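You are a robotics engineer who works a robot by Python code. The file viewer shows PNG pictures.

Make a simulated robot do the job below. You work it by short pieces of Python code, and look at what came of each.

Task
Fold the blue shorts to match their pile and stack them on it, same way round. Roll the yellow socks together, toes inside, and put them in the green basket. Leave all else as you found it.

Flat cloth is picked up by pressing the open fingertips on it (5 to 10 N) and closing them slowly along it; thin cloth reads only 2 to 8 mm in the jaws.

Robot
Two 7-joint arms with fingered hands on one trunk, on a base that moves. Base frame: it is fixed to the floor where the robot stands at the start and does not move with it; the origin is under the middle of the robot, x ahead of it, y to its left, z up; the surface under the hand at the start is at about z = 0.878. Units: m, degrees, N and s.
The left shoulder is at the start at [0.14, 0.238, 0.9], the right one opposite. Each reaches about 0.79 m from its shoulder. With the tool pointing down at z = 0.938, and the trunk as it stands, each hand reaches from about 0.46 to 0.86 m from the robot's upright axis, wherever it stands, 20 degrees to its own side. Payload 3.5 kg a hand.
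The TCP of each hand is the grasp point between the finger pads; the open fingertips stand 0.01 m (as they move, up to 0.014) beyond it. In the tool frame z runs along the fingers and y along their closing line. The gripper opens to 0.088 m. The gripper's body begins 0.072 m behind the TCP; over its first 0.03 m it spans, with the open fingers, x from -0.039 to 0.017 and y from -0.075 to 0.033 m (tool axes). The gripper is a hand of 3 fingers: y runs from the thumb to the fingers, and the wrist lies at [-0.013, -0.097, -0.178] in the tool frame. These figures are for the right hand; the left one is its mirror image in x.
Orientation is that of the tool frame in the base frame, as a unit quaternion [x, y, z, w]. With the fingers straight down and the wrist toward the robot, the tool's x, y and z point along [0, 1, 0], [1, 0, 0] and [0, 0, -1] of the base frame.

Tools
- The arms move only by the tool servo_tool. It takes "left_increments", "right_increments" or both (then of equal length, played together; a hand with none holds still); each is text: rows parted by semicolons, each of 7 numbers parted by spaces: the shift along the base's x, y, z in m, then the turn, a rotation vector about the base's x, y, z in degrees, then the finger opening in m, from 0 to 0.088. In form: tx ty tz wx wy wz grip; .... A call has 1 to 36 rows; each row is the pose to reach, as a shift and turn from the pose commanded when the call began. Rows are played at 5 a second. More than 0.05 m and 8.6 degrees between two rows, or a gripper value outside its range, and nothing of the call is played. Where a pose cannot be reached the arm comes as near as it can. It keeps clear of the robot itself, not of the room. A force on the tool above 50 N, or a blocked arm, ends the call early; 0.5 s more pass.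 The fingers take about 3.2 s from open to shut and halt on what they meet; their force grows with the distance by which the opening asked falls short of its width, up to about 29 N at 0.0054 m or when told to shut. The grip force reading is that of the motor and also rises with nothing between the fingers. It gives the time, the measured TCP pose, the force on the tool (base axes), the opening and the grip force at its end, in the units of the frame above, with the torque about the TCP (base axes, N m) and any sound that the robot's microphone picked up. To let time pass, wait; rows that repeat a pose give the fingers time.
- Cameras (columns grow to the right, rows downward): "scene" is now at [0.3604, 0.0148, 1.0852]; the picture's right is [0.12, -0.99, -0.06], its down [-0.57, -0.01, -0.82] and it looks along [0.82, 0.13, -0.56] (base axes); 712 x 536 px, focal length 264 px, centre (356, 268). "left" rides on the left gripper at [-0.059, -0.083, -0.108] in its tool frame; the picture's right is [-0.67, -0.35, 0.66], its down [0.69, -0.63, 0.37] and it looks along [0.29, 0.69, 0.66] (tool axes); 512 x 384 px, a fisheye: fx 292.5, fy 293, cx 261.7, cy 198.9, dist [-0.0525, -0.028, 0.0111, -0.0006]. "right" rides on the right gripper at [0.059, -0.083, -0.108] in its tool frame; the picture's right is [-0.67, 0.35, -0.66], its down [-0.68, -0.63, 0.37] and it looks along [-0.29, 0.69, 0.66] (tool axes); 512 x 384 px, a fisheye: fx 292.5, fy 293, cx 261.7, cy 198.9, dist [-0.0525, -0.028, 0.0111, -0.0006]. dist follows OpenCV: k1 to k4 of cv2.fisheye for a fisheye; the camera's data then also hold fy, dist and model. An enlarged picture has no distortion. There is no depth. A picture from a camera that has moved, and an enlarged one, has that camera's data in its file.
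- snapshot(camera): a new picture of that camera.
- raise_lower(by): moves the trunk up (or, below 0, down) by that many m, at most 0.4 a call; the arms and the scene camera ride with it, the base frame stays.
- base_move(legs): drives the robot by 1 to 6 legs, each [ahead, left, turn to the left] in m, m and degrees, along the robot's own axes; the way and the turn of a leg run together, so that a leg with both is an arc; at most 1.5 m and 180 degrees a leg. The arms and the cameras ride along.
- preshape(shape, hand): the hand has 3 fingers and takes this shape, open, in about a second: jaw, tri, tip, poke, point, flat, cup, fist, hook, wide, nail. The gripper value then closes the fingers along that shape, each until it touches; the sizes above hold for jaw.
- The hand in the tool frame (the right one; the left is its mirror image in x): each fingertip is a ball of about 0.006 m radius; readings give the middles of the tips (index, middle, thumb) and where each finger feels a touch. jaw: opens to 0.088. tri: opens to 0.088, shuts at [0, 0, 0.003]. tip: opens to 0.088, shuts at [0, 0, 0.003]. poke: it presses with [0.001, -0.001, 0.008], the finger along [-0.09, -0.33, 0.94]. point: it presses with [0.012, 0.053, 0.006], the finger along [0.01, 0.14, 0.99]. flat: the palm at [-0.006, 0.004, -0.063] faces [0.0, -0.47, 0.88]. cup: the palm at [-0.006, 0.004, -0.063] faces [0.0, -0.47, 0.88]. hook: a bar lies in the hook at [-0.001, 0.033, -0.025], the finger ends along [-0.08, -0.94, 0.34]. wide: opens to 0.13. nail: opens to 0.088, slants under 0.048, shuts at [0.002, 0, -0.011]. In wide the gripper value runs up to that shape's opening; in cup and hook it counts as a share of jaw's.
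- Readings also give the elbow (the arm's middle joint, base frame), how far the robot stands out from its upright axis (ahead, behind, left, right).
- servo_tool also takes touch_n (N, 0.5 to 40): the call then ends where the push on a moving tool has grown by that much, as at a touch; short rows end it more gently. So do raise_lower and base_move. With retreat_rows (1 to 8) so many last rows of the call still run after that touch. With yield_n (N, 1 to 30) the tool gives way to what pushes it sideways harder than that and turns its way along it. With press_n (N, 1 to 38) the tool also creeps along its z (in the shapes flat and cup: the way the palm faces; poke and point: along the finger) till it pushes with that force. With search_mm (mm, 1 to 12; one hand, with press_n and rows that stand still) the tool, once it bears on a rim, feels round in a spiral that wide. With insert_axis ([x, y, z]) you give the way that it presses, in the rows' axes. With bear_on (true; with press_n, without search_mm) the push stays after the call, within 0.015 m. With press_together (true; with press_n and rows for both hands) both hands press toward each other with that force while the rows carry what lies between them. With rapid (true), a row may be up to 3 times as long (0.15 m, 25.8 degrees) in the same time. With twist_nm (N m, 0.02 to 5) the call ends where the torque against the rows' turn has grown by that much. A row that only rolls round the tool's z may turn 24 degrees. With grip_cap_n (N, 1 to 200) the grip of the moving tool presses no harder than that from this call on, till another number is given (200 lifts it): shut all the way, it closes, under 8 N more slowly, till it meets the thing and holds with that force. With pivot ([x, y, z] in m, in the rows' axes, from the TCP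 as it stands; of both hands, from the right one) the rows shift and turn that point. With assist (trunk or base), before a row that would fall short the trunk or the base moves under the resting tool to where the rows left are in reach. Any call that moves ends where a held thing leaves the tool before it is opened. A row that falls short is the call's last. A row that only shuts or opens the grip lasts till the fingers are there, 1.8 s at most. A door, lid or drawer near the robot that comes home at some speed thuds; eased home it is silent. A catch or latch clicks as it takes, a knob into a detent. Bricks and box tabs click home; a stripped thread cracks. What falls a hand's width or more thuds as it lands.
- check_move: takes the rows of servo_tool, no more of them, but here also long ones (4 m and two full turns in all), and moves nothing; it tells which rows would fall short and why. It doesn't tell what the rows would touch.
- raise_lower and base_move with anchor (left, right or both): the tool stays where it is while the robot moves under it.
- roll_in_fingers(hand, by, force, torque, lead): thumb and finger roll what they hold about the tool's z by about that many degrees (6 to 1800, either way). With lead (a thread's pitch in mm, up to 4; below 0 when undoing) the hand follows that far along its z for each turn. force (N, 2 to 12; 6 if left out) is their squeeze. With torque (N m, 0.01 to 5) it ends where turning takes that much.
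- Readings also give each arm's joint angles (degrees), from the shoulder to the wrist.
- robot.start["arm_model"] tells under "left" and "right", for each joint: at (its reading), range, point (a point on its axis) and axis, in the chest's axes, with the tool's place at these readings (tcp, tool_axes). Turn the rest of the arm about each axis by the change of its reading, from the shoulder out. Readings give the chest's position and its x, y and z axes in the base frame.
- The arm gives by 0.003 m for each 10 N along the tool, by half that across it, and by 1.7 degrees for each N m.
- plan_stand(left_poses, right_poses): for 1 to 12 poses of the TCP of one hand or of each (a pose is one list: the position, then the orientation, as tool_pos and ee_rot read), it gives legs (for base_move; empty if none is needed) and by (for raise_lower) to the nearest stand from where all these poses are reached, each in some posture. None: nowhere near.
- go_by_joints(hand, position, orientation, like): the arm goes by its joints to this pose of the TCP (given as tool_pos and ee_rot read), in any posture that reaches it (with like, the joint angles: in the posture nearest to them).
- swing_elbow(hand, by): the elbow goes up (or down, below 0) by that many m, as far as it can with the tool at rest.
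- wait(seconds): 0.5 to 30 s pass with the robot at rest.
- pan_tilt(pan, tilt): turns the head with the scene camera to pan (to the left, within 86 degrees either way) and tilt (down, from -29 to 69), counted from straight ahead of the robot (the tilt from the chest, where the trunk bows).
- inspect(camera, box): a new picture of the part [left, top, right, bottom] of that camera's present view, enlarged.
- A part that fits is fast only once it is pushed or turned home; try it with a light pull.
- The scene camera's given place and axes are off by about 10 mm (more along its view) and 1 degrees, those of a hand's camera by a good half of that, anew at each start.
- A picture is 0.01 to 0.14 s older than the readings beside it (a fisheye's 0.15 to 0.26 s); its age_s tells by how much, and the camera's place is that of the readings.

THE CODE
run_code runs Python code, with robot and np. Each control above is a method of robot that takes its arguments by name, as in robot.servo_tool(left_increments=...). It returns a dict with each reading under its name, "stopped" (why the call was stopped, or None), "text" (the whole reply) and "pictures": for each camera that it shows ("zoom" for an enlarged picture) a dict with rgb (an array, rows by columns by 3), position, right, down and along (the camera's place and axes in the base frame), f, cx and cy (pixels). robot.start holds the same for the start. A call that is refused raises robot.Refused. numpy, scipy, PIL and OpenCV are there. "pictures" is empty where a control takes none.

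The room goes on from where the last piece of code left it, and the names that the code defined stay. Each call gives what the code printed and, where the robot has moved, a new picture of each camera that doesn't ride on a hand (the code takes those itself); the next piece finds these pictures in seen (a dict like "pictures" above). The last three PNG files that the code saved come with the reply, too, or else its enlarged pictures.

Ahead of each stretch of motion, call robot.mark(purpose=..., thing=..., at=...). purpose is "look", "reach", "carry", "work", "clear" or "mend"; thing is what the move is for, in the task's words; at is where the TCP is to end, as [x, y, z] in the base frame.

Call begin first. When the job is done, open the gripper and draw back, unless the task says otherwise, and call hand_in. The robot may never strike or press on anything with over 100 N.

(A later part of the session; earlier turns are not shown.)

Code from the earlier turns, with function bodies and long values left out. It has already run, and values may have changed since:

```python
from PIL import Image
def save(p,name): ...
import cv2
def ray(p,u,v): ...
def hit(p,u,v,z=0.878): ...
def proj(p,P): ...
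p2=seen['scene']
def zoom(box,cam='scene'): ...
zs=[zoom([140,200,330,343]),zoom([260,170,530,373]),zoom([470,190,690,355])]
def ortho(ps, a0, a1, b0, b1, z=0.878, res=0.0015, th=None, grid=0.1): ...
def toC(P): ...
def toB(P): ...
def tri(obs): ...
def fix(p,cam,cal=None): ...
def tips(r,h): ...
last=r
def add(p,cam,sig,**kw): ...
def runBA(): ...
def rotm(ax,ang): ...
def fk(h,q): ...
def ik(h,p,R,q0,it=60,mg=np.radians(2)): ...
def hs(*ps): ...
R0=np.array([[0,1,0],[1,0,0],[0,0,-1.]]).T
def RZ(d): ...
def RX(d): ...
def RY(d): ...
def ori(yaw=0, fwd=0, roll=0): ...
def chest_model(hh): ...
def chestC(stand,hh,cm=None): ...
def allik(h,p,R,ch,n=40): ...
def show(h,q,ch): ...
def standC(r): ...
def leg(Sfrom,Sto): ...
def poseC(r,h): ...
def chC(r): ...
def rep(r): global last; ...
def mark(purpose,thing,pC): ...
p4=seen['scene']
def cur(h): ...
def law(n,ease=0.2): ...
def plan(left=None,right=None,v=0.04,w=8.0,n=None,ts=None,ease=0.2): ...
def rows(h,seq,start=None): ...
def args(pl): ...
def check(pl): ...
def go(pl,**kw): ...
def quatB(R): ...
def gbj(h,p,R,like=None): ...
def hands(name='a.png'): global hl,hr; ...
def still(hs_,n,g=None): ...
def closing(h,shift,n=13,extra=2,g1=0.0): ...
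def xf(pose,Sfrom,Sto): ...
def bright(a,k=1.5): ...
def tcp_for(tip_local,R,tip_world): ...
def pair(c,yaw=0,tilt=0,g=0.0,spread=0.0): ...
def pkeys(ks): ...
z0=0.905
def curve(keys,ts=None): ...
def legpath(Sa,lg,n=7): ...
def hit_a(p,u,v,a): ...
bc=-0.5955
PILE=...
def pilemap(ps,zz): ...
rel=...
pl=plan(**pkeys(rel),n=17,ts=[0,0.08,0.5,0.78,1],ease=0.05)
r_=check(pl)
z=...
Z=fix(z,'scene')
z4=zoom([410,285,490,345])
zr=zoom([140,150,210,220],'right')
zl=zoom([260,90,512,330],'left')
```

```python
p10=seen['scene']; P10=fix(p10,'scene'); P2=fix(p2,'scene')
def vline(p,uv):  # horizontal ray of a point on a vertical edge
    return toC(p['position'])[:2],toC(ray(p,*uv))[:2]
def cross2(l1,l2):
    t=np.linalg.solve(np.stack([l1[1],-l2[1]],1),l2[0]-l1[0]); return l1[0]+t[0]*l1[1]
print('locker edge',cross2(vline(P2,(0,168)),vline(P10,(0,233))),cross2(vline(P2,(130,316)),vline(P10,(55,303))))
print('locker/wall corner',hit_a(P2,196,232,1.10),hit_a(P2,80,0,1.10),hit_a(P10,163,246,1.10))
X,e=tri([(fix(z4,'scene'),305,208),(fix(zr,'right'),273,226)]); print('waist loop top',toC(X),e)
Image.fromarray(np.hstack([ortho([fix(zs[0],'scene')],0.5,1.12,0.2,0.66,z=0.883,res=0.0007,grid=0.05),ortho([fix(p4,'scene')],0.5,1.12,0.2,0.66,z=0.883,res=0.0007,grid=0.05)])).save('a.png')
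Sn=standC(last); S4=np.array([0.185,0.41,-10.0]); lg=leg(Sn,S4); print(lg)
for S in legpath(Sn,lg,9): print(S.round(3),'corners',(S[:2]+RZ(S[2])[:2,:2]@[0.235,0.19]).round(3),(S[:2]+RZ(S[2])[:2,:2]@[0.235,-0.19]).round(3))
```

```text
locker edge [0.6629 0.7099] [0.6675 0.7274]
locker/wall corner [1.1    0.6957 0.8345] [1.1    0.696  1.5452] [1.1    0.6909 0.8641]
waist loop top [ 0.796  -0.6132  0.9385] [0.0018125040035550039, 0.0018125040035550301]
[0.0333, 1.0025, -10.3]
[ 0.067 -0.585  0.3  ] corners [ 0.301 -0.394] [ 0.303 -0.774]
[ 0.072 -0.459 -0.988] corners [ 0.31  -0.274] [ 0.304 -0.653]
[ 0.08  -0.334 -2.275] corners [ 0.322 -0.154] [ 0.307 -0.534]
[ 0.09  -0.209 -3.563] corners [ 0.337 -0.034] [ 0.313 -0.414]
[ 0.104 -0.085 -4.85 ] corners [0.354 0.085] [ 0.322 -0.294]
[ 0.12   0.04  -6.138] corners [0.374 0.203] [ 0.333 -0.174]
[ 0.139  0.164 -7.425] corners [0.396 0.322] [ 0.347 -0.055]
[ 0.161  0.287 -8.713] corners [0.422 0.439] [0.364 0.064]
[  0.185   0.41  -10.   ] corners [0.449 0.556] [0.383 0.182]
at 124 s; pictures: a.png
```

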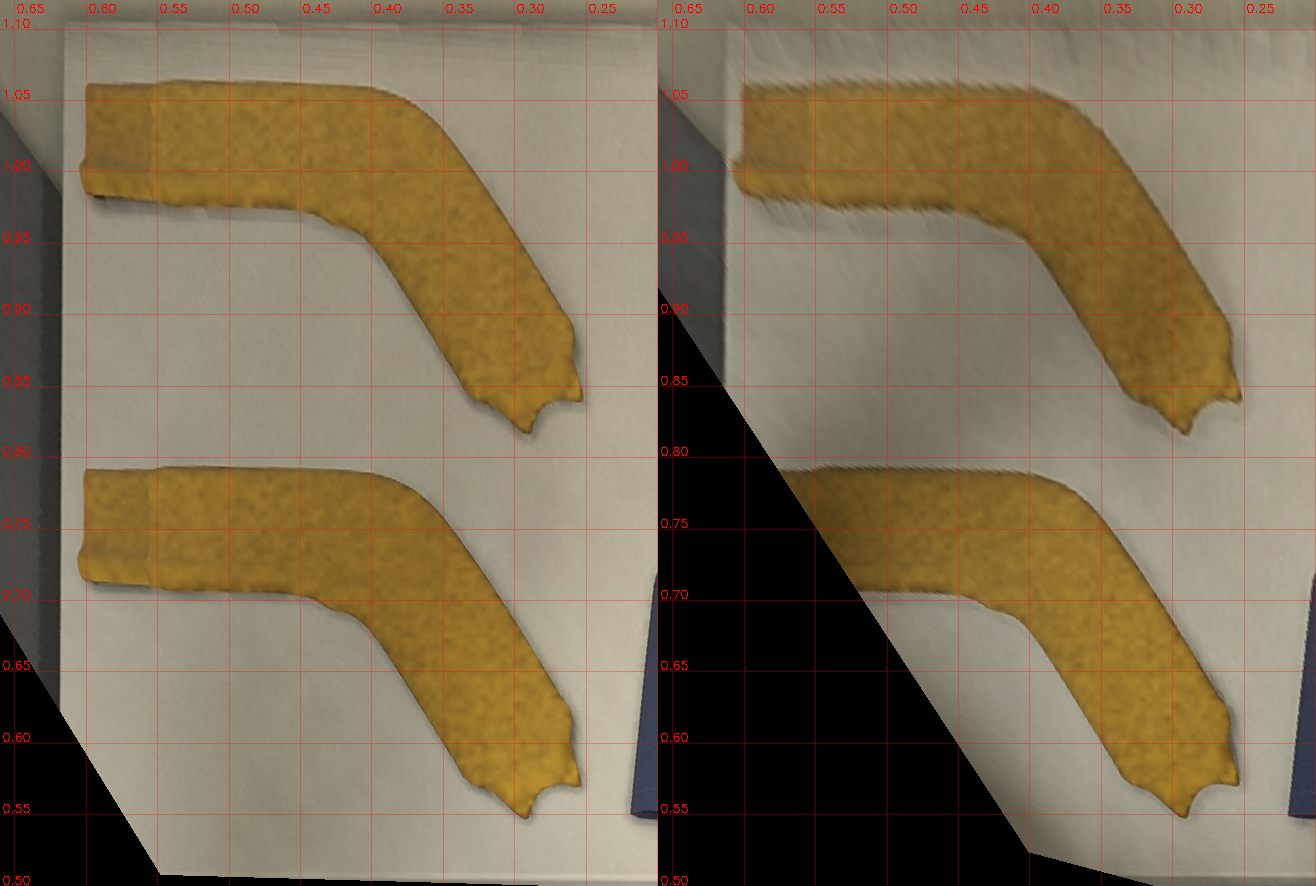

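```python
def chest_model(hh):
    p=np.radians(np.interp(hh,[0.016,0.101,0.24,0.316],[28.9,18.8,7.2,3.1])); return np.array([-0.025+0.303*np.sin(p),0,0.624+hh+0.303*np.cos(p)]),rotm([0,1,0],p)
def ori2(yaw,side=0,pitch=0):
    # yaw of the closing line; pitch>0: wrist down on the thumb side (about tool x); side: lean about the closing line, >0 wrist to the left of it
    return RZ(yaw)@RY(-pitch)@RX(-side)@R0
def sweep(h,p,R,ch,n=50,neg=True):
    qs=[q for q in allik(h,p,R,ch,n) if (q[5]<0 or not neg) and q[0]>0.5]
    pc,Rc=ch; qs=[q for q in qs if (pc+Rc@fk(h,q)[2][3])[2]>0.98]
    return sorted(qs,key=lambda q:(pc+Rc@fk(h,q)[2][3])[2])
for S in [(0.185,0.24,-15)]:
    ch=chestC(S,0.101)
    for yaw,side in [(0,0),(45,35),(70,35),(90,35),(-45,-35)]:
        for a_ in (1.015,0.747):
            qs=sweep('left',(a_,0.555,0.889),ori2(yaw,side),ch,40); print(S,yaw,side,a_,len(qs))
            for q in qs[::max(1,len(qs)//3)]: print('    ',show('left',q,ch))
    for yaw,side in [(33,0),(33,25)]:
        for a_ in (0.865,0.597):
            qs=sweep('right',(a_,0.30,0.889),ori2(yaw,side),ch,40); print('R',yaw,side,a_,len(qs))
            for q in qs[::max(1,len(qs)//3)]: print('    ',show('right',q,ch))
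```

```text
(0.185, 0.24, -15) 0 0 1.015 9
     left q=[ 82.  66. -30.  45.  85. -83.  31.] elbow=[0.64  0.577 0.997] wrist=[0.918 0.568 1.067]
     left q=[ 87.  70. -48.  46.  95. -76.  31.] elbow=[0.635 0.584 1.018] wrist=[0.918 0.568 1.067]
     left q=[125.  40. 142.  46. -95. -56. -28.] elbow=[0.664 0.44  1.107] wrist=[0.918 0.568 1.067]
(0.185, 0.24, -15) 0 0 0.747 7
     left q=[ 154.  132. -129.  126.   93.  -83.   66.] elbow=[0.414 0.727 1.026] wrist=[0.65  0.568 1.067]
     left q=[133.  10. 113. 127. -39. -95. -70.] elbow=[0.621 0.288 1.127] wrist=[0.65  0.568 1.067]
     left q=[ 30. 145. -38. 125. 102. -22.  56.] elbow=[0.421 0.622 1.232] wrist=[0.65  0.568 1.067]
     left q=[ 30. 145. -38. 125. 102. -22.  55.] elbow=[0.421 0.622 1.232] wrist=[0.65  0.568 1.067]
(0.185, 0.24, -15) 45 35 1.015 10
     left q=[104.  18.  96.  71. -24. -75.  20.] elbow=[0.669 0.361 0.991] wrist=[0.867 0.566 1.027]
     left q=[110.  19. 106.  71. -34. -68.  12.] elbow=[0.669 0.358 1.023] wrist=[0.867 0.566 1.027]
     left q=[ 132.   79. -144.   70.   98.  -25.  106.] elbow=[0.601 0.593 1.134] wrist=[0.867 0.566 1.027]
     left q=[132.  36. 145.  70. -72. -35. -15.] elbow=[0.652 0.411 1.139] wrist=[0.867 0.566 1.027]
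(0.185, 0.24, -15) 45 35 0.747 5
     left q=[ 142.  140. -125.  138.   70.  -73.  127.] elbow=[0.363 0.73  1.013] wrist=[0.599 0.566 1.027]
     left q=[ 112.    4.  104.  138.   -2. -119.   -2.] elbow=[0.639 0.282 1.014] wrist=[0.599 0.566 1.027]
     left q=[ 124.    7.  112.  138.  -12. -106.  -19.] elbow=[0.635 0.285 1.077] wrist=[0.599 0.566 1.027]
     left q=[ 84. 134. -82. 138.  61. -49. 142.] elbow=[0.373 0.707 1.136] wrist=[0.599 0.566 1.027]
     left q=[ 74. 135. -74. 138.  59. -45. 145.] elbow=[0.377 0.697 1.154] wrist=[0.599 0.566 1.027]
(0.185, 0.24, -15) 70 35 1.015 5
     left q=[109.  10. 100.  73. -58. -55.  46.] elbow=[0.656 0.319 1.005] wrist=[0.876 0.502 1.027]
     left q=[ 84.  78. -59.  73.  71. -83. 143.] elbow=[0.613 0.617 1.021] wrist=[0.876 0.502 1.027]
     left q=[124.  18. 127.  72. -86. -33.  36.] elbow=[0.653 0.332 1.087] wrist=[0.876 0.502 1.027]
     left q=[ 115.   79. -111.   73.   81.  -65.  148.] elbow=[0.614 0.597 1.096] wrist=[0.876 0.502 1.027]
     left q=[ 133.   71. -145.   72.   89.  -49.  150.] elbow=[0.619 0.558 1.142] wrist=[0.876 0.502 1.027]
(0.185, 0.24, -15) 70 35 0.747 4
     left q=[123.  -9. 111. 142. -25. -76.  -1.] elbow=[0.589 0.216 1.044] wrist=[0.609 0.503 1.028]
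     left q=[123.  -9. 111. 142. -25. -76.  -1.] elbow=[0.589 0.216 1.045] wrist=[0.609 0.503 1.028]
     left q=[124.  -9. 111. 142. -25. -76.  -1.] elbow=[0.589 0.217 1.047] wrist=[0.609 0.503 1.028]
     left q=[143.   2. 129. 141. -25. -56. -28.] elbow=[0.577 0.246 1.154] wrist=[0.608 0.502 1.027]
(0.185, 0.24, -15) 90 35 1.015 6
     left q=[  83.   66.  -48.   63.   67. -109.  163.] elbow=[0.641 0.573 0.991] wrist=[0.903 0.458 1.027]
     left q=[ 123.   16.  128.   64. -129.  -39.   95.] elbow=[0.653 0.325 1.078] wrist=[0.903 0.458 1.027]
     left q=[ 125.   18.  131.   64. -135.  -37.   98.] elbow=[0.652 0.329 1.086] wrist=[0.902 0.458 1.027]
(0.185, 0.24, -15) 90 35 0.747 7
     left q=[119. -21. 106. 139. -49. -59.  31.] elbow=[0.552 0.184 1.007] wrist=[0.635 0.458 1.027]
     left q=[  86.  110.  -71.  138.  100. -124. -148.] elbow=[0.491 0.697 1.097] wrist=[0.635 0.458 1.027]
     left q=[156.   6. 145. 137. -16. -17. -45.] elbow=[0.541 0.257 1.211] wrist=[0.635 0.458 1.027]
     left q=[156.   6. 145. 137. -14. -17. -48.] elbow=[0.541 0.26  1.213] wrist=[0.635 0.458 1.027]
(0.185, 0.24, -15) -45 -35 1.015 6
     left q=[ 72.  75. -36.  65.  86. -62. -18.] elbow=[0.607 0.625 0.992] wrist=[0.882 0.559 1.042]
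     left q=[102.  84. -90.  66. 103. -41. -20.] elbow=[0.603 0.622 1.069] wrist=[0.882 0.559 1.042]
     left q=[ 132.   75. -145.   65.  140.  -20.  -43.] elbow=[0.611 0.577 1.136] wrist=[0.882 0.559 1.042]
(0.185, 0.24, -15) -45 -35 0.747 5
     left q=[ 93. 131. -84. 136.  72. -42.  21.] elbow=[0.384 0.713 1.121] wrist=[0.614 0.559 1.042]
     left q=[ 135.   10.  118.  136.  -21. -105. -131.] elbow=[0.616 0.287 1.137] wrist=[0.614 0.559 1.042]
     left q=[ 35. 145. -44. 134.  30. -15.  66.] elbow=[0.408 0.629 1.23 ] wrist=[0.614 0.559 1.042]
     left q=[ 35. 145. -44. 134.  30. -15.  66.] elbow=[0.408 0.629 1.23 ] wrist=[0.614 0.559 1.042]
     left q=[ 35. 145. -44. 134.  30. -15.  66.] elbow=[0.408 0.629 1.23 ] wrist=[0.614 0.559 1.042]
R 33 0 0.865 0
R 33 0 0.597 4
     right q=[119.  22. -73. 113.  91. -90. 100.] elbow=[ 0.551 -0.049  1.073] wrist=[0.523 0.237 1.067]
     right q=[136.  25. -88. 113.  91. -67. 100.] elbow=[ 0.524 -0.036  1.158] wrist=[0.523 0.237 1.067]
     right q=[140.  25. -92. 113.  91. -62. 100.] elbow=[ 0.514 -0.029  1.177] wrist=[0.523 0.237 1.067]
     right q=[ 168.   17. -117.  112.   91.  -25.   98.] elbow=[0.428 0.052 1.265] wrist=[0.523 0.237 1.067]
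R 33 25 0.865 13
     right q=[119. -20. -12.  14.  27. -75.  20.] elbow=[0.511 0.142 1.031] wrist=[0.749 0.3   1.056]
     right q=[121. -17. -44.  15.  57. -73.  24.] elbow=[0.513 0.138 1.034] wrist=[0.749 0.3   1.056]
     right q=[123. -15. -58.  15.  71. -71.  25.] elbow=[0.513 0.137 1.037] wrist=[0.749 0.3   1.055]
     right q=[ 135.  -18. -144.   15.  161.  -58.   19.] elbow=[0.508 0.144 1.049] wrist=[0.749 0.3   1.056]
R 33 25 0.597 4
     right q=[ 122.    9.  -73.  108.   98. -122.  108.] elbow=[0.55  0.022 1.068] wrist=[0.481 0.301 1.056]
     right q=[ 135.   12.  -83.  108.   98. -103.  106.] elbow=[0.53  0.029 1.136] wrist=[0.481 0.301 1.056]
     right q=[139.  12. -86. 108.  98. -97. 105.] elbow=[0.522 0.034 1.154] wrist=[0.481 0.301 1.056]
     right q=[ 168.    9. -107.  108.  102.  -59.   98.] elbow=[0.429 0.094 1.248] wrist=[0.481 0.301 1.056]
at 124 s; pictures: none, as the robot has not moved
```

```python
Sn=standC(last); S4=np.array([0.188,0.25,-7.0])
RL=ori2(-50,-40); RR=ori2(33,15)
tL=((0.88,0.50,1.11),RL,0.046); tR=((0.76,0.27,1.11),RR,0.046)
aL,aR=xf(tL,S4,Sn),xf(tR,S4,Sn); print(aL[0],aR[0])
pl=plan(left=[((0.485,-0.475,1.03),ori(-5,40,-4),0.048),aL],right=[((0.485,-0.70,1.03),ori(14,40,2),0.048),aR]); r_=check(pl)
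ch=chestC(S4,0.101)
for h,p,R in [('left',(1.012,0.545,0.889),RL),('left',(0.76,0.528,0.895),RL),('right',(0.872,0.2975,0.889),RR),('right',(0.623,0.31,0.895),RR)]:
    qs=sweep(h,p,R,ch,40); print(h,p,len(qs))
    for q in qs[::max(1,len(qs)//3)]: print('    ',show(h,q,ch))
lg=leg(Sn,S4); print(lg)
for S in legpath(Sn,lg,9): print(S.round(3),'corners',(S[:2]+RZ(S[2])[:2,:2]@[0.235,0.19]).round(3),(S[:2]+RZ(S[2])[:2,:2]@[0.235,-0.19]).round(3))
```

```text
[ 0.7218 -0.2489  1.11  ] [ 0.632  -0.4922  1.11  ]
17 rows: left hand would fall short: row 3, 4, 5, 6, 7, 8, 9, 10, 11, 12, 13, 14, 15, 16, 17 (row 3: joint 4 at its end (1 is at the shoulder); short by 0.024 m and 3.0 degrees; another posture of the arm reaches the last pose; with assist the robot looks for a place from which the rows are in reach)
right hand would fall short: row 2, 3, 4, 5, 6, 7, 8, 9, 10, 11, 12, 13, 14, 15, 16, 17 (row 2: joint 4 at its end (1 is at the shoulder); short by 0.014 m and 2.0 degrees; another posture of the arm reaches the last pose; with assist the robot looks for a place from which the rows are in reach)
left fingertips at the last pose, as now bent (base frame): [[0.78, -0.126, 1.104], [0.786, -0.117, 1.113], [0.729, -0.09, 1.108]]
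right fingertips at the last pose, as now bent (base frame): [[0.729, -0.339, 1.105], [0.741, -0.347, 1.109], [0.694, -0.39, 1.107]]
left (1.012, 0.545, 0.889) 8
     left q=[104.   8.  88.  64. -11. -81. -86.] elbow=[0.64  0.386 0.983] wrist=[0.87  0.552 1.033]
     left q=[113.   9. 105.  64. -25. -73. -97.] elbow=[0.64  0.379 1.025] wrist=[0.87  0.552 1.033]
     left q=[ 120.   68. -118.   64.  110.  -25.  -26.] elbow=[0.598 0.614 1.104] wrist=[0.87  0.552 1.034]
     left q=[ 124.   66. -126.   64.  117.  -21.  -30.] elbow=[0.599 0.605 1.115] wrist=[0.869 0.552 1.033]
left (0.76, 0.528, 0.895) 6
     left q=[ 124.  -17.  108.  135.   -3. -116. -108.] elbow=[0.566 0.252 1.033] wrist=[0.618 0.535 1.039]
     left q=[109. 110. -93. 135.  64. -54.  30.] elbow=[0.429 0.744 1.1  ] wrist=[0.617 0.535 1.039]
     left q=[ 119.  109. -104.  135.   64.  -54.   30.] elbow=[0.429 0.743 1.101] wrist=[0.618 0.535 1.039]
right (0.872, 0.2975, 0.889) 3
     right q=[104.   6. -43.  52.  66. -92.  41.] elbow=[0.587 0.069 0.985] wrist=[0.772 0.273 1.064]
     right q=[106.   8. -48.  52.  70. -90.  42.] elbow=[0.589 0.063 0.995] wrist=[0.772 0.273 1.064]
     right q=[ 146.    3. -145.   52.  161.  -36.   18.] elbow=[0.537 0.131 1.148] wrist=[0.772 0.273 1.064]
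right (0.623, 0.31, 0.895) 5
     right q=[ 103.   16.  -58.  114.  100. -137.  112.] elbow=[0.594 0.02  0.987] wrist=[0.523 0.286 1.07 ]
     right q=[ 103.   16.  -58.  114.  100. -136.  112.] elbow=[0.594 0.019 0.988] wrist=[0.523 0.285 1.07 ]
     right q=[147.  26. -99. 114.  96. -73. 103.] elbow=[0.531 0.033 1.208] wrist=[0.523 0.286 1.07 ]
     right q=[ 165.   20. -115.  114.   98.  -49.  100.] elbow=[0.467 0.08  1.262] wrist=[0.523 0.286 1.07 ]
     right q=[ 168.   19. -117.  114.   98.  -44.   99.] elbow=[0.455 0.089 1.268] wrist=[0.523 0.286 1.07 ]
[0.0718, 0.841, -7.3]
[ 0.067 -0.585  0.3  ] corners [ 0.301 -0.394] [ 0.303 -0.774]
[ 0.076 -0.48  -0.613] corners [ 0.313 -0.292] [ 0.309 -0.672]
[ 0.087 -0.375 -1.525] corners [ 0.327 -0.191] [ 0.317 -0.571]
[ 0.1   -0.27  -2.438] corners [ 0.343 -0.09 ] [ 0.327 -0.47 ]
[ 0.114 -0.165 -3.35 ] corners [0.36  0.011] [ 0.338 -0.369]
[ 0.13  -0.061 -4.263] corners [0.379 0.111] [ 0.35  -0.268]
[ 0.148  0.043 -5.175] corners [0.399 0.211] [ 0.365 -0.168]
[ 0.167  0.147 -6.088] corners [0.421 0.311] [ 0.381 -0.067]
[ 0.188  0.25  -7.   ] corners [0.444 0.41 ] [0.398 0.033]
at 124 s; pictures: scene
```

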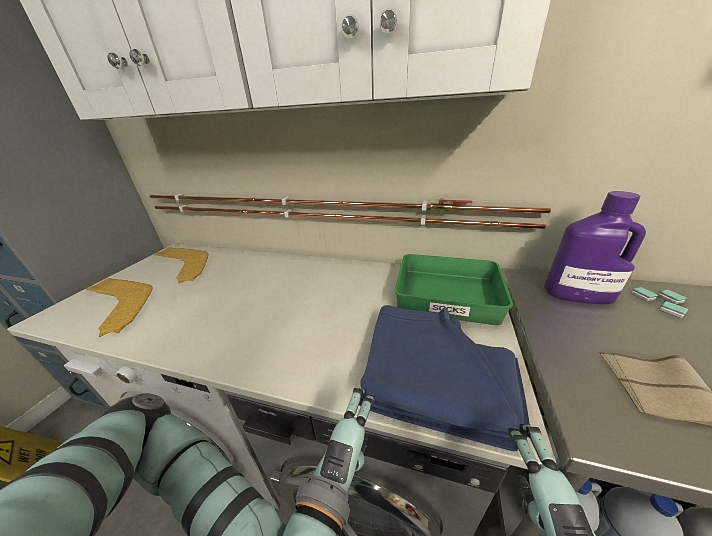

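```python
pl=plan(left=[((0.505,-0.475,1.005),ori(-4,44,-4),0.048),((0.60,-0.39,1.08),ori2(-22,-18,20),0.047),aL],right=[((0.505,-0.705,1.005),ori(12,44,3),0.048),((0.58,-0.62,1.08),ori2(25,6,20),0.047),aR],ts=[0,0.2,0.58,1]); r_=check(pl)
if 'every row' in r_['text']:
    mark('reach','yellow socks',tL[0])
    r=go(pl)
```

```text
14 rows: right hand would fall short: row 3, 4, 5, 6, 7, 8, 9, 10, 11 (row 3: the arm would meet the robot's body; short by 0.021 m and 3.0 degrees; another posture of the arm reaches the last pose; with assist the robot looks for a place from which the rows are in reach)
left fingertips at the last pose, as now bent (base frame): [[0.78, -0.126, 1.104], [0.786, -0.117, 1.113], [0.729, -0.09, 1.108]]
right fingertips at the last pose, as now bent (base frame): [[0.729, -0.339, 1.105], [0.741, -0.347, 1.109], [0.694, -0.39, 1.107]]
at 124 s; pictures: scene
```

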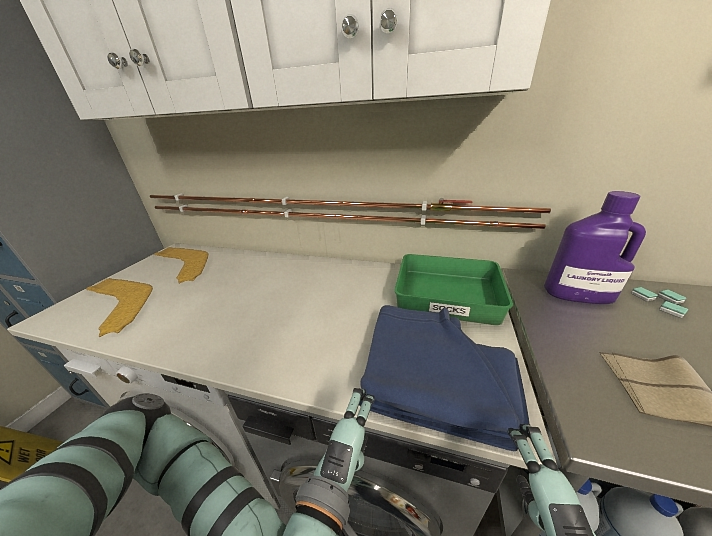

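```python
keysL=[((0.505,-0.475,1.005),ori(-4,44,-4),0.048),((0.60,-0.39,1.08),ori2(-22,-18,20),0.047),aL]
for k1,k2 in [(((0.512,-0.715,0.995),ori(12,38,3),0.048),((0.62,-0.66,1.06),ori2(22,4,14),0.047)),(((0.52,-0.72,0.99),ori(12,36,3),0.048),((0.65,-0.68,1.05),ori2(20,2,12),0.047))]:
    pl=plan(left=keysL,right=[k1,k2,aR],ts=[0,0.18,0.55,1]); r_=check(pl)
    if 'every row' in r_['text']:
        mark('reach','yellow socks',tL[0])
        r=go(pl); break
```

```text
13 rows: right hand would fall short: row 2, 3 (row 2: joint 4 at its end (1 is at the shoulder); short by 0.018 m and 4.0 degrees; another posture of the arm reaches the last pose; with assist the robot looks for a place from which the rows are in reach)
left fingertips at the last pose, as now bent (base frame): [[0.78, -0.126, 1.104], [0.786, -0.117, 1.113], [0.729, -0.09, 1.108]]
right fingertips at the last pose, as now bent (base frame): [[0.729, -0.339, 1.105], [0.741, -0.347, 1.109], [0.694, -0.39, 1.107]]
15 rows: every row is in reach
left fingertips at the last pose, as now bent (base frame): [[0.78, -0.126, 1.104], [0.786, -0.117, 1.113], [0.729, -0.09, 1.108]]
right fingertips at the last pose, as now bent (base frame): [[0.729, -0.339, 1.105], [0.741, -0.347, 1.109], [0.694, -0.39, 1.107]]
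t 127.8 stopped None stand [ 0.067 -0.585  0.3  ]
  left [ 0.7214 -0.2473  1.1094] z [ 0.43  0.48 -0.76] y [ 0.73 -0.68 -0.01] F [-0.6 -2.2  0.1] w 0.0473 g 0.0 q [60.9, 48.8, -12.1, 87.8, 70.7, -96.4, -4.4] el [ 0.363 -0.17   1.086]
  right [ 0.6326 -0.4912  1.1097] z [ 0.17 -0.2  -0.97] y [ 0.76  0.65 -0.  ] F [-0.4 -1.  -0.1] w 0.0467 g 0.1 q [91.8, 12.2, -41.1, 73.7, 78.8, -110.9, 55.3] el [ 0.432 -0.765  1.157]
   > left joints allow a turn about the tool's z of: [90.0, -110.0]
   > right joints allow a turn about the tool's z of: [70.0, -60.0]
   > stops so far: 1
at 128 s; pictures: scene
```

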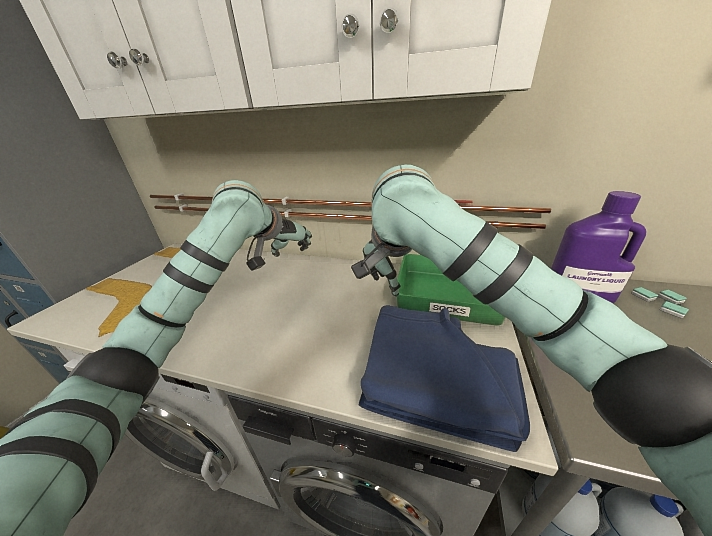

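```python
zst=zoom([340,280,560,460]); save(zst,'b.png')
mark('reach','yellow socks',tL[0])
r=robot.swing_elbow(hand='left',by=0.17); rep(r)
r=robot.swing_elbow(hand='right',by=0.08); rep(r)
Sn=standC(last); pc,Rc=chC(last)
for h in ('left','right'):
    e=toC(last[h+'_elbow']); print(h,'elbow at S4',xf((e,np.eye(3),0),Sn,S4)[0])
```

```text
t 129.6 stopped None stand [ 0.067 -0.585  0.3  ]
  left [ 0.7217 -0.2477  1.1091] z [ 0.43  0.48 -0.76] y [ 0.74 -0.68 -0.  ] F [-1.1 -1.1  0.7] w 0.0473 g 0.0 q [96.7, 75.8, -81.3, 89.4, 84.0, -55.1, 6.0] el [ 0.324 -0.126  1.251]
  right [ 0.6322 -0.4909  1.1091] z [ 0.17 -0.2  -0.97] y [0.76 0.65 0.  ] F [ 0.2 -0.6  0.8] w 0.0467 g 0.1 q [91.8, 12.3, -41.1, 73.9, 78.8, -111.0, 55.5] el [ 0.433 -0.765  1.156]
   > stops so far: 1
t 130.7 stopped None stand [ 0.067 -0.585  0.3  ]
  left [ 0.7217 -0.2481  1.1089] z [ 0.43  0.48 -0.76] y [ 0.74 -0.68 -0.  ] F [-0.8 -1.4  1.4] w 0.0473 g 0.1 q [96.6, 75.7, -81.2, 89.4, 84.0, -55.1, 6.0] el [ 0.324 -0.126  1.251]
  right [ 0.6326 -0.4912  1.1092] z [ 0.17 -0.2  -0.97] y [0.76 0.65 0.  ] F [-0.3 -0.6  0.2] w 0.0467 g 0.1 q [105.7, 23.2, -66.7, 74.5, 92.1, -89.7, 57.2] el [ 0.432 -0.793  1.235]
   > stops so far: 1
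left elbow at S4 [0.5012 0.6724 1.251 ]
right elbow at S4 [ 0.5235 -0.003   1.235 ]
at 131 s; pictures: scene, b.png
```

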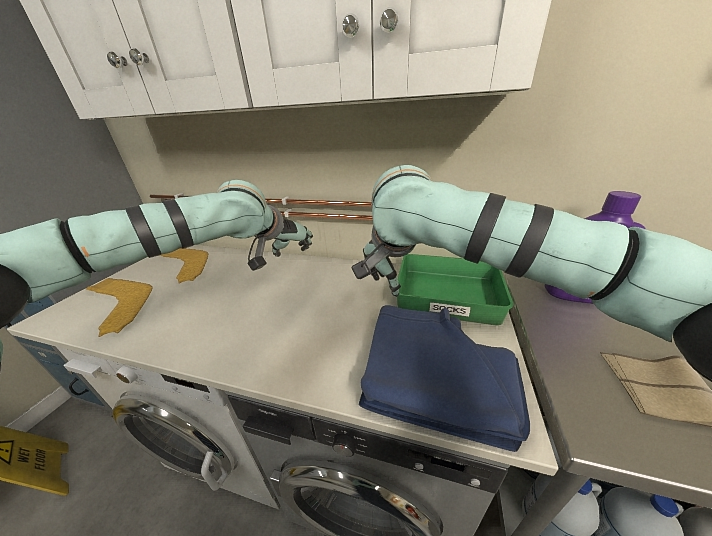

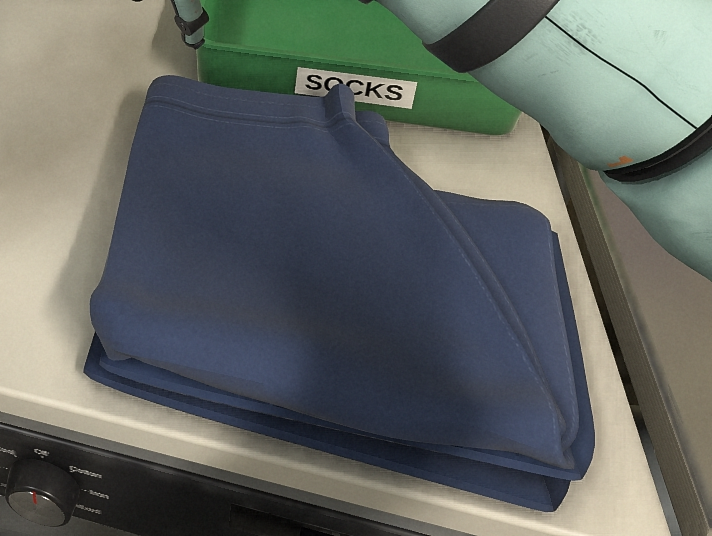

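```python
mark('reach','yellow socks',tL[0])
r=robot.base_move(legs=[leg(standC(last),S4)]); rep(r); hands()
p11=robot.snapshot(camera='scene')['pictures']['scene']; P11=fix(p11,'scene')
```

```text
t 135.4 stopped None stand [ 0.194  0.271 -7.1  ]
  left [0.8853 0.5194 1.1095] z [ 0.49  0.42 -0.76] y [ 0.64 -0.77 -0.01] F [-1.2 -0.8 -0.2] w 0.0473 g 0.1 q [96.6, 75.8, -81.2, 89.4, 84.0, -55.1, 5.9] el [0.507 0.693 1.251]
  right [0.7654 0.2897 1.1094] z [ 0.14 -0.22 -0.97] y [0.84 0.54 0.  ] F [-0.  -0.2 -0.1] w 0.0467 g 0.0 q [105.6, 23.2, -66.6, 74.5, 92.1, -89.8, 57.2] el [0.528 0.016 1.235]
   > stops so far: 1
at 135 s; pictures: scene, a.png
```

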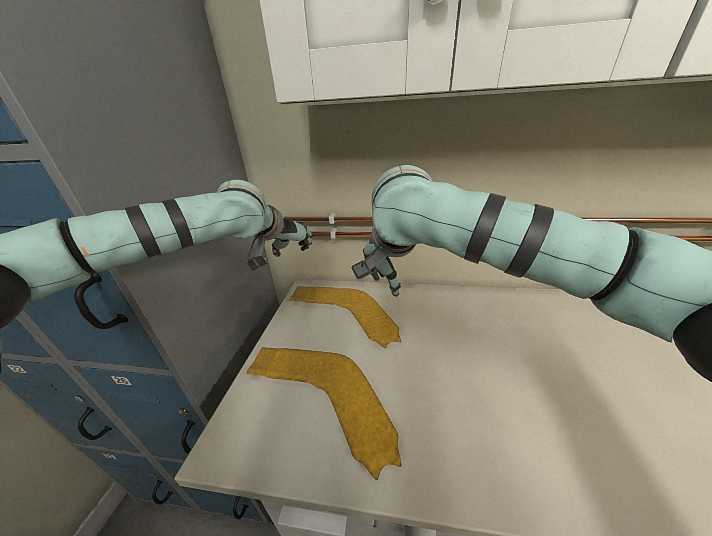

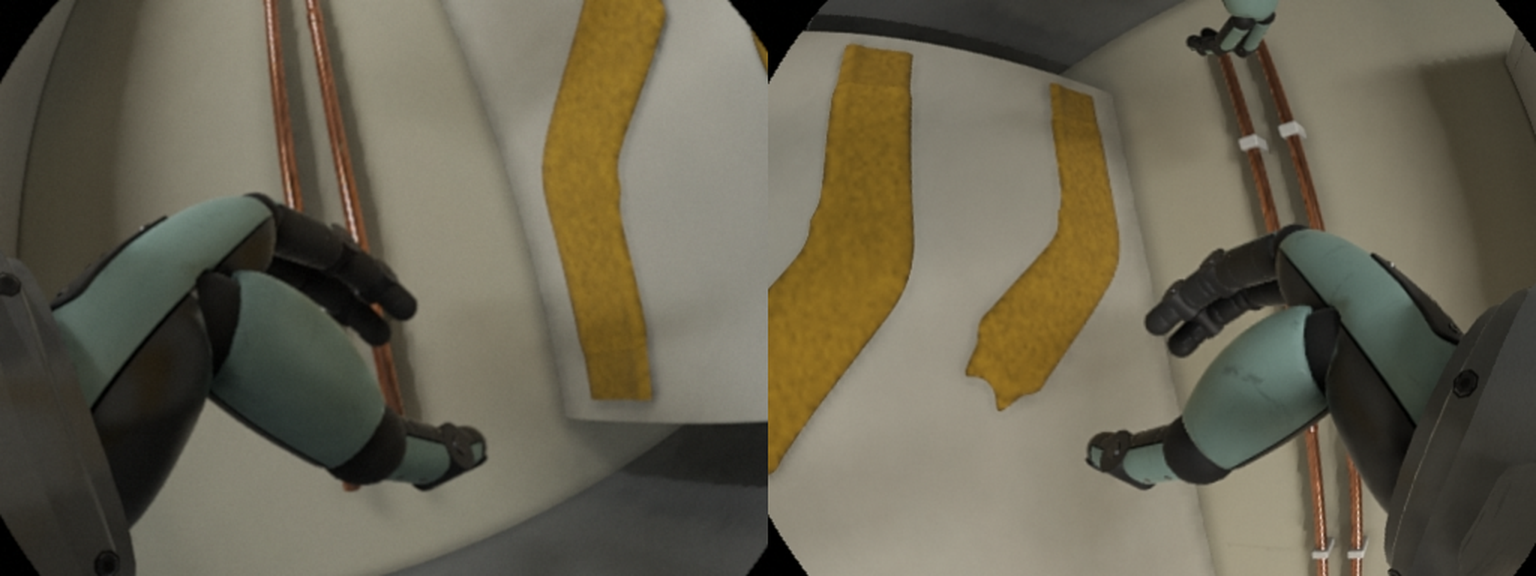

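```python
print('edge',cross2(vline(P2,(0,168)),vline(P11,(0,75))),cross2(vline(P2,(130,316)),vline(P11,(205,419))))
for o in ([(P2,6,226),(P11,78,295)],[(P2,50,246),(P11,122,318)],[(P2,16,213),(P11,97,278)]):
    X,e=tri(o); print('handle',toC(X),np.round(e,3))
z=zoom([230,275,450,490]); HR=fix(hr,'right')
Image.fromarray(np.hstack([ortho([fix(z,'scene')],0.5,1.12,0.2,0.66,z=0.883,res=0.0007,grid=0.05),ortho([HR],0.5,1.12,0.2,0.66,z=0.883,res=0.0007,grid=0.05)])).save('a.png')
save(zoom([340,420,420,485]),'b.png')
```

```text
edge [0.6378 0.6767] [0.7128 0.7884]
handle [0.6323 0.7703 1.1553] [0. 0.]
handle [0.6726 0.7766 1.0718] [0.002 0.002]
handle [0.653  0.7481 1.1752] [0.002 0.002]
at 135 s; pictures: a.png, b.png
```

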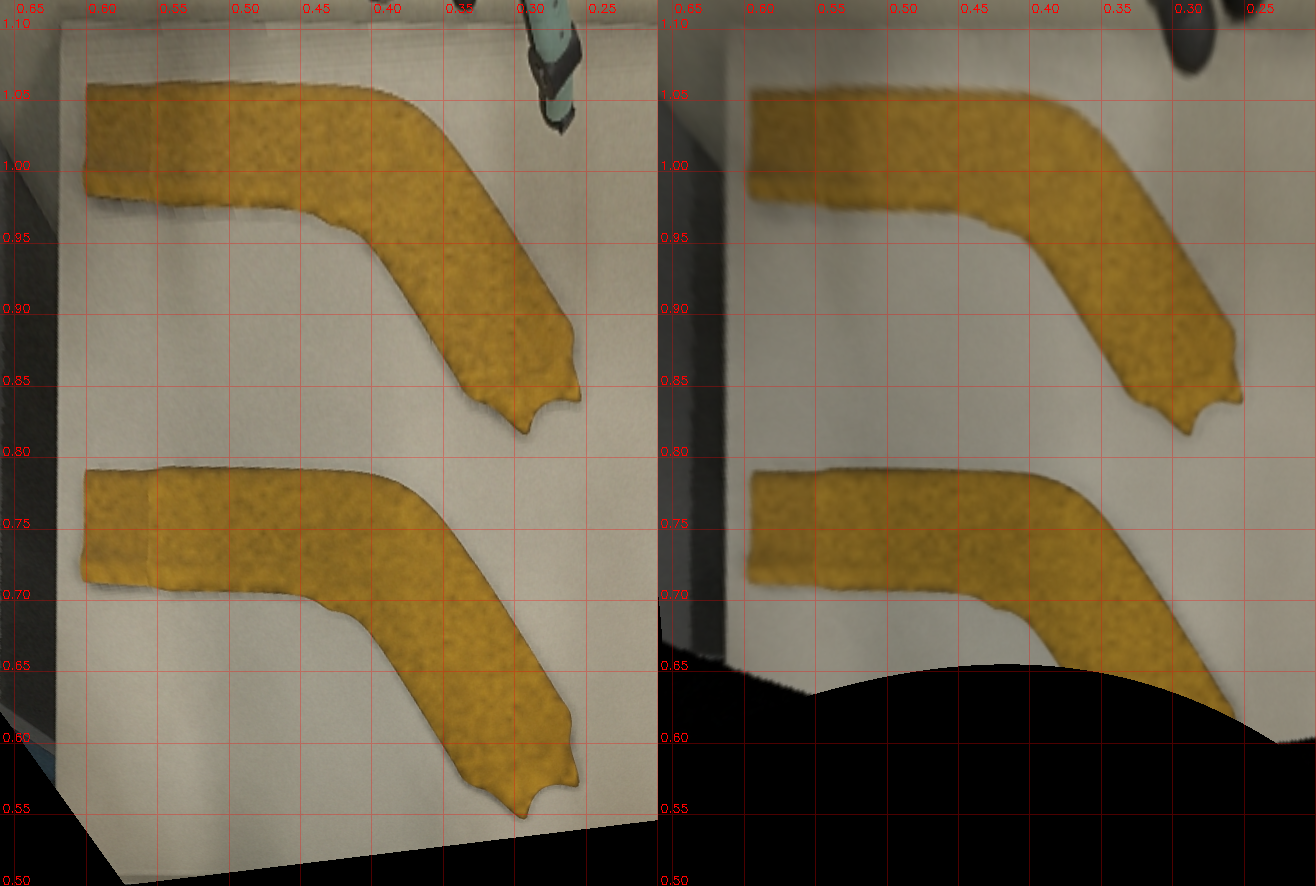

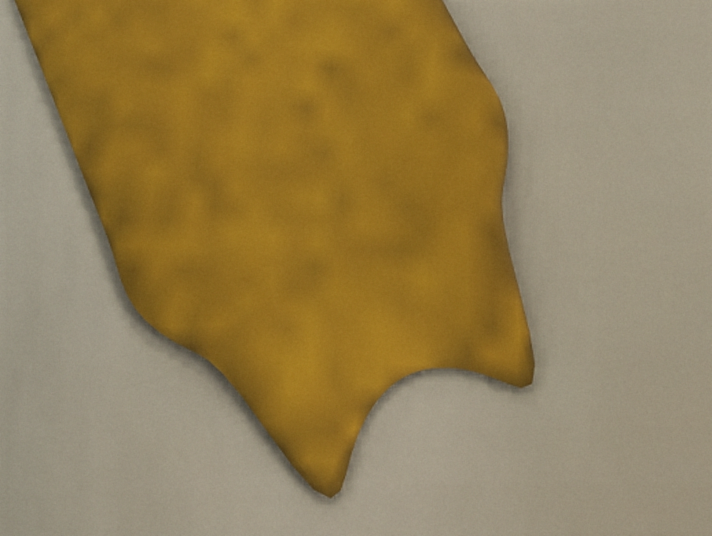

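```python
pl=plan(left=[((0.945,0.535,1.10),RL,0.046)],right=[((0.795,0.285,1.10),RR,0.046)],v=0.03); r_=check(pl)
if 'every row' in r_['text']:
    mark('reach','yellow sock (far one)',(1.012,0.545,0.89))
    r=go(pl)
    r=robot.raise_lower(by=-0.14); rep(r); hands()
    pkL=((1.014,0.548,0.896),ori2(-50,-40,0),0.046); pkR=((0.872,0.2975,0.897),RR,0.046)
    plL=((0.731,0.530,0.896),RL,0); plR=((0.623,0.31,0.896),RR,0)
    r_=check(plan(left=[pkL,plL],right=[pkR,plR]))
```

```text
3 rows: every row is in reach
left fingertips at the last pose, as now bent (base frame): [[0.85, 0.683, 1.095], [0.857, 0.691, 1.104], [0.806, 0.724, 1.098]]
right fingertips at the last pose, as now bent (base frame): [[0.746, 0.452, 1.096], [0.755, 0.442, 1.099], [0.706, 0.409, 1.097]]
t 136.4 stopped None stand [ 0.194  0.271 -7.1  ]
  left [0.9454 0.5359 1.0997] z [ 0.49  0.41 -0.77] y [ 0.64 -0.77  0.  ] F [-1.5 -2.2 -0.3] w 0.0473 g 0.1 q [94.2, 66.6, -79.1, 69.0, 90.8, -50.2, -10.9] el [0.538 0.66  1.233]
  right [0.7951 0.2858 1.1001] z [ 0.14 -0.22 -0.97] y [0.84 0.55 0.  ] F [-0.7  0.1 -0.4] w 0.0467 g 0.0 q [104.5, 20.3, -65.9, 65.9, 90.1, -86.2, 49.7] el [0.53  0.029 1.225]
   > left joints allow a turn about the tool's z of: [40.0, -140.0]
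   > right joints allow a turn about the tool's z of: [70.0, -50.0]
   > stops so far: 1
t 138.7 stopped None stand [ 0.194  0.271 -7.1  ]
  left [0.9432 0.5357 0.962 ] z [ 0.49  0.41 -0.77] y [ 0.64 -0.77  0.  ] F [ 0.3 -2.2 -0.2] w 0.0473 g 0.1 q [86.0, 76.3, -46.1, 88.1, 84.3, -70.7, -0.8] el [0.569 0.697 1.029]
  right [0.7937 0.2857 0.9625] z [ 0.14 -0.22 -0.97] y [0.84 0.55 0.  ] F [0.6 0.1 0.5] w 0.0467 g 0.1 q [112.9, 26.0, -58.4, 82.7, 91.8, -103.0, 65.1] el [0.592 0.004 1.055]
   > stops so far: 1
19 rows: every row is in reach
left fingertips at the last pose, as now bent (base frame): [[0.642, 0.637, 0.889], [0.649, 0.646, 0.898], [0.598, 0.678, 0.892]]
right fingertips at the last pose, as now bent (base frame): [[0.574, 0.444, 0.889], [0.583, 0.434, 0.893], [0.534, 0.4, 0.891]]
at 139 s; pictures: scene, a.png
```

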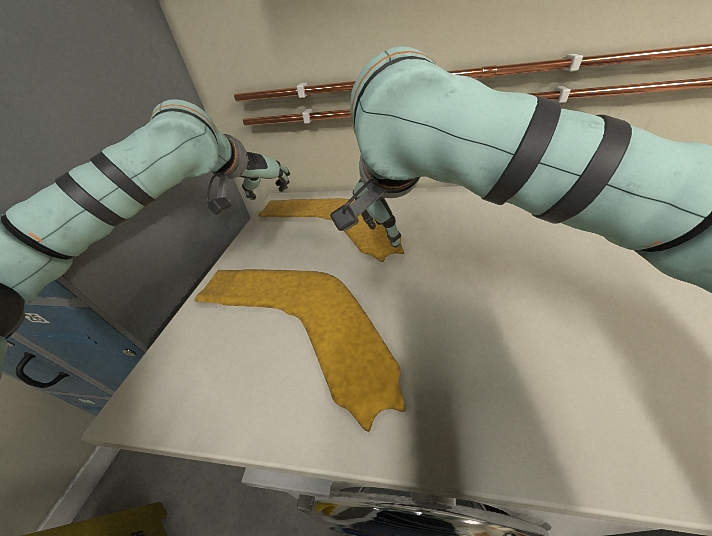

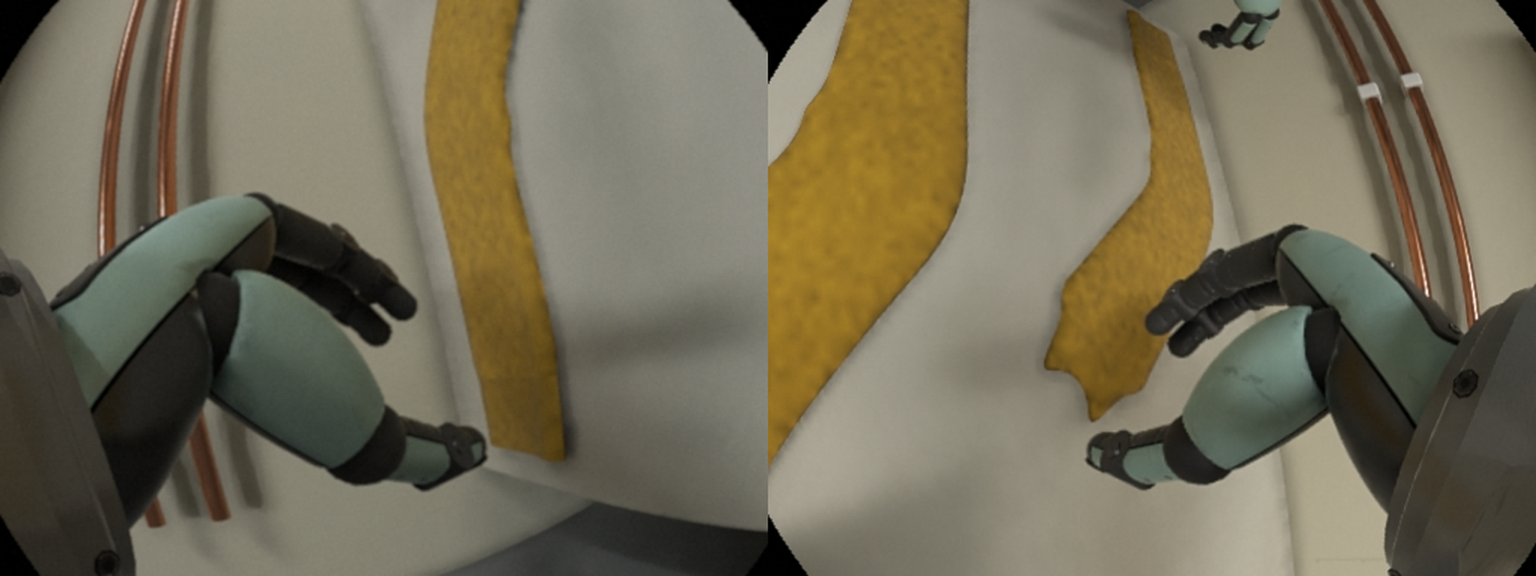

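```python
def lockclear():
    pc,Rc=chC(last); x,R,P,A=fk('left',np.radians(last['left_joint angles'])); e,w=(pc+Rc@P[3])[:2],(pc+Rc@P[5])[:2]; c=np.array([0.66,0.695])
    t=np.clip((c-e)@(w-e)/((w-e)@(w-e)),0,1); return round(float(np.linalg.norm(e+t*(w-e)-c)),3)
print(lockclear())
pl=plan(left=[((1.008,0.540,0.925),RL,0.046)],right=[((0.868,0.2965,0.925),RR,0.046)],v=0.025)
mark('reach','yellow sock (far one)',(1.012,0.545,0.89))
r=go(pl); print(lockclear())
r=robot.swing_elbow(hand='left',by=0.12); rep(r); print(lockclear()); hands()
```

```text
0.049
t 140.5 stopped None stand [ 0.194  0.271 -7.1  ]
  left [1.0098 0.54   0.923 ] z [ 0.49  0.42 -0.76] y [ 0.64 -0.77 -0.  ] F [-0.6 -0.7  1. ] w 0.0473 g 0.1 q [87.5, 64.6, -47.1, 67.6, 80.6, -63.4, -14.9] el [0.605 0.652 1.005]
  right [0.8704 0.2955 0.9223] z [ 0.14 -0.22 -0.97] y [ 0.84  0.54 -0.  ] F [-1.  -0.7  0.4] w 0.0467 g 0.1 q [111.4, 16.1, -57.7, 58.1, 82.0, -89.2, 45.7] el [0.593 0.052 1.032]
   > left joints allow a turn about the tool's z of: [40.0, -140.0]
   > right joints allow a turn about the tool's z of: [50.0, -40.0]
   > stops so far: 1
0.06
t 142.3 stopped None stand [ 0.194  0.271 -7.1  ]
  left [1.0104 0.5396 0.9233] z [ 0.49  0.41 -0.76] y [ 0.64 -0.77  0.  ] F [-1.1 -0.3  1.3] w 0.0473 g 0.1 q [126.0, 68.1, -119.4, 68.0, 105.8, -29.8, -17.2] el [0.596 0.63  1.125]
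  right [0.8705 0.2959 0.9222] z [ 0.14 -0.22 -0.97] y [ 0.84  0.55 -0.  ] F [-0.4 -0.7  0.7] w 0.0467 g 0.1 q [111.6, 16.2, -57.9, 58.2, 82.2, -89.3, 45.8] el [0.594 0.052 1.032]
   > stops so far: 1
0.081
at 142 s; pictures: scene, a.png
```

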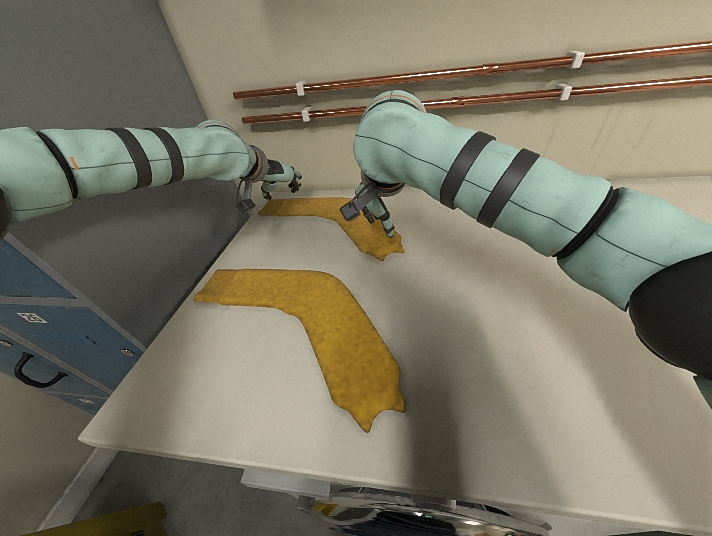

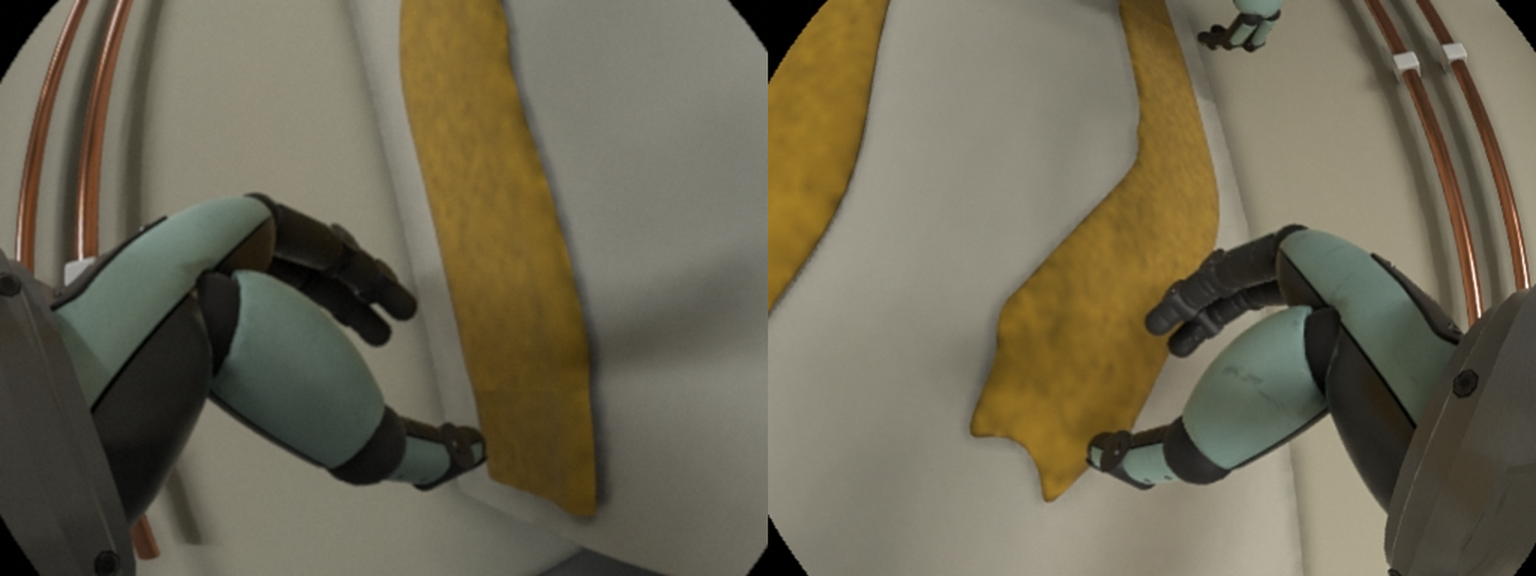

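```python
RL=ori2(-50,-40,4); RR=ori2(33,15,1)
pkL=((1.015,0.545,0.894),RL,0.046); pkR=((0.873,0.298,0.895),RR,0.046)
mark('reach','yellow sock (far one)',pkL[0])
r=go(plan(left=[pkL],right=[pkR],n=3))
r=go(still(['left','right'],7),press_n=6,insert_axis=[0,0,-1]); print(toC(tips(last,'left')),toC(tips(last,'right')),lockclear())
hands()
```

```text
t 143.4 stopped None stand [ 0.194  0.271 -7.1  ]
  left [1.0144 0.5453 0.8938] z [ 0.52  0.38 -0.77] y [ 0.64 -0.76  0.06] F [ 0.2 -1.9  2. ] w 0.0473 g 0.0 q [121.8, 68.6, -119.3, 68.4, 100.8, -21.7, -15.2] el [0.598 0.636 1.109]
  right [0.8718 0.2978 0.8948] z [ 0.15 -0.21 -0.97] y [0.84 0.55 0.02] F [ 0.2 -0.9  0.3] w 0.0467 g 0.0 q [108.6, 16.1, -59.2, 60.1, 78.2, -86.0, 46.6] el [0.595 0.048 1.015]
   > left joints allow a turn about the tool's z of: [0.0, 0.0]
   > right joints allow a turn about the tool's z of: [50.0, -40.0]
   > stops so far: 1
t 145.0 stopped None stand [ 0.194  0.271 -7.1  ]
  left [1.0142 0.5449 0.8889] z [ 0.52  0.38 -0.77] y [ 0.64 -0.76  0.06] F [-1.  -1.5  3.9] w 0.047 g 0.0 q [121.3, 68.3, -119.6, 68.4, 99.9, -21.0, -14.5] el [0.599 0.635 1.107]
  right [0.8722 0.2979 0.8895] z [ 0.16 -0.21 -0.97] y [0.84 0.55 0.02] F [-0.7 -0.2  5.3] w 0.0464 g 0.0 q [107.9, 16.0, -59.4, 60.3, 77.3, -85.2, 46.6] el [0.594 0.047 1.011]
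   > left joints allow a turn about the tool's z of: [0.0, 0.0]
   > right joints allow a turn about the tool's z of: [50.0, -40.0]
   > stops so far: 1
[[1.0324 0.5205 0.8851]
 [1.04   0.5277 0.8947]
 [0.9959 0.5682 0.8853]] [[0.8947 0.3169 0.8853]
 [0.9018 0.3059 0.8893]
 [0.8479 0.282  0.8868]] 0.074
at 145 s; pictures: scene, a.png
```

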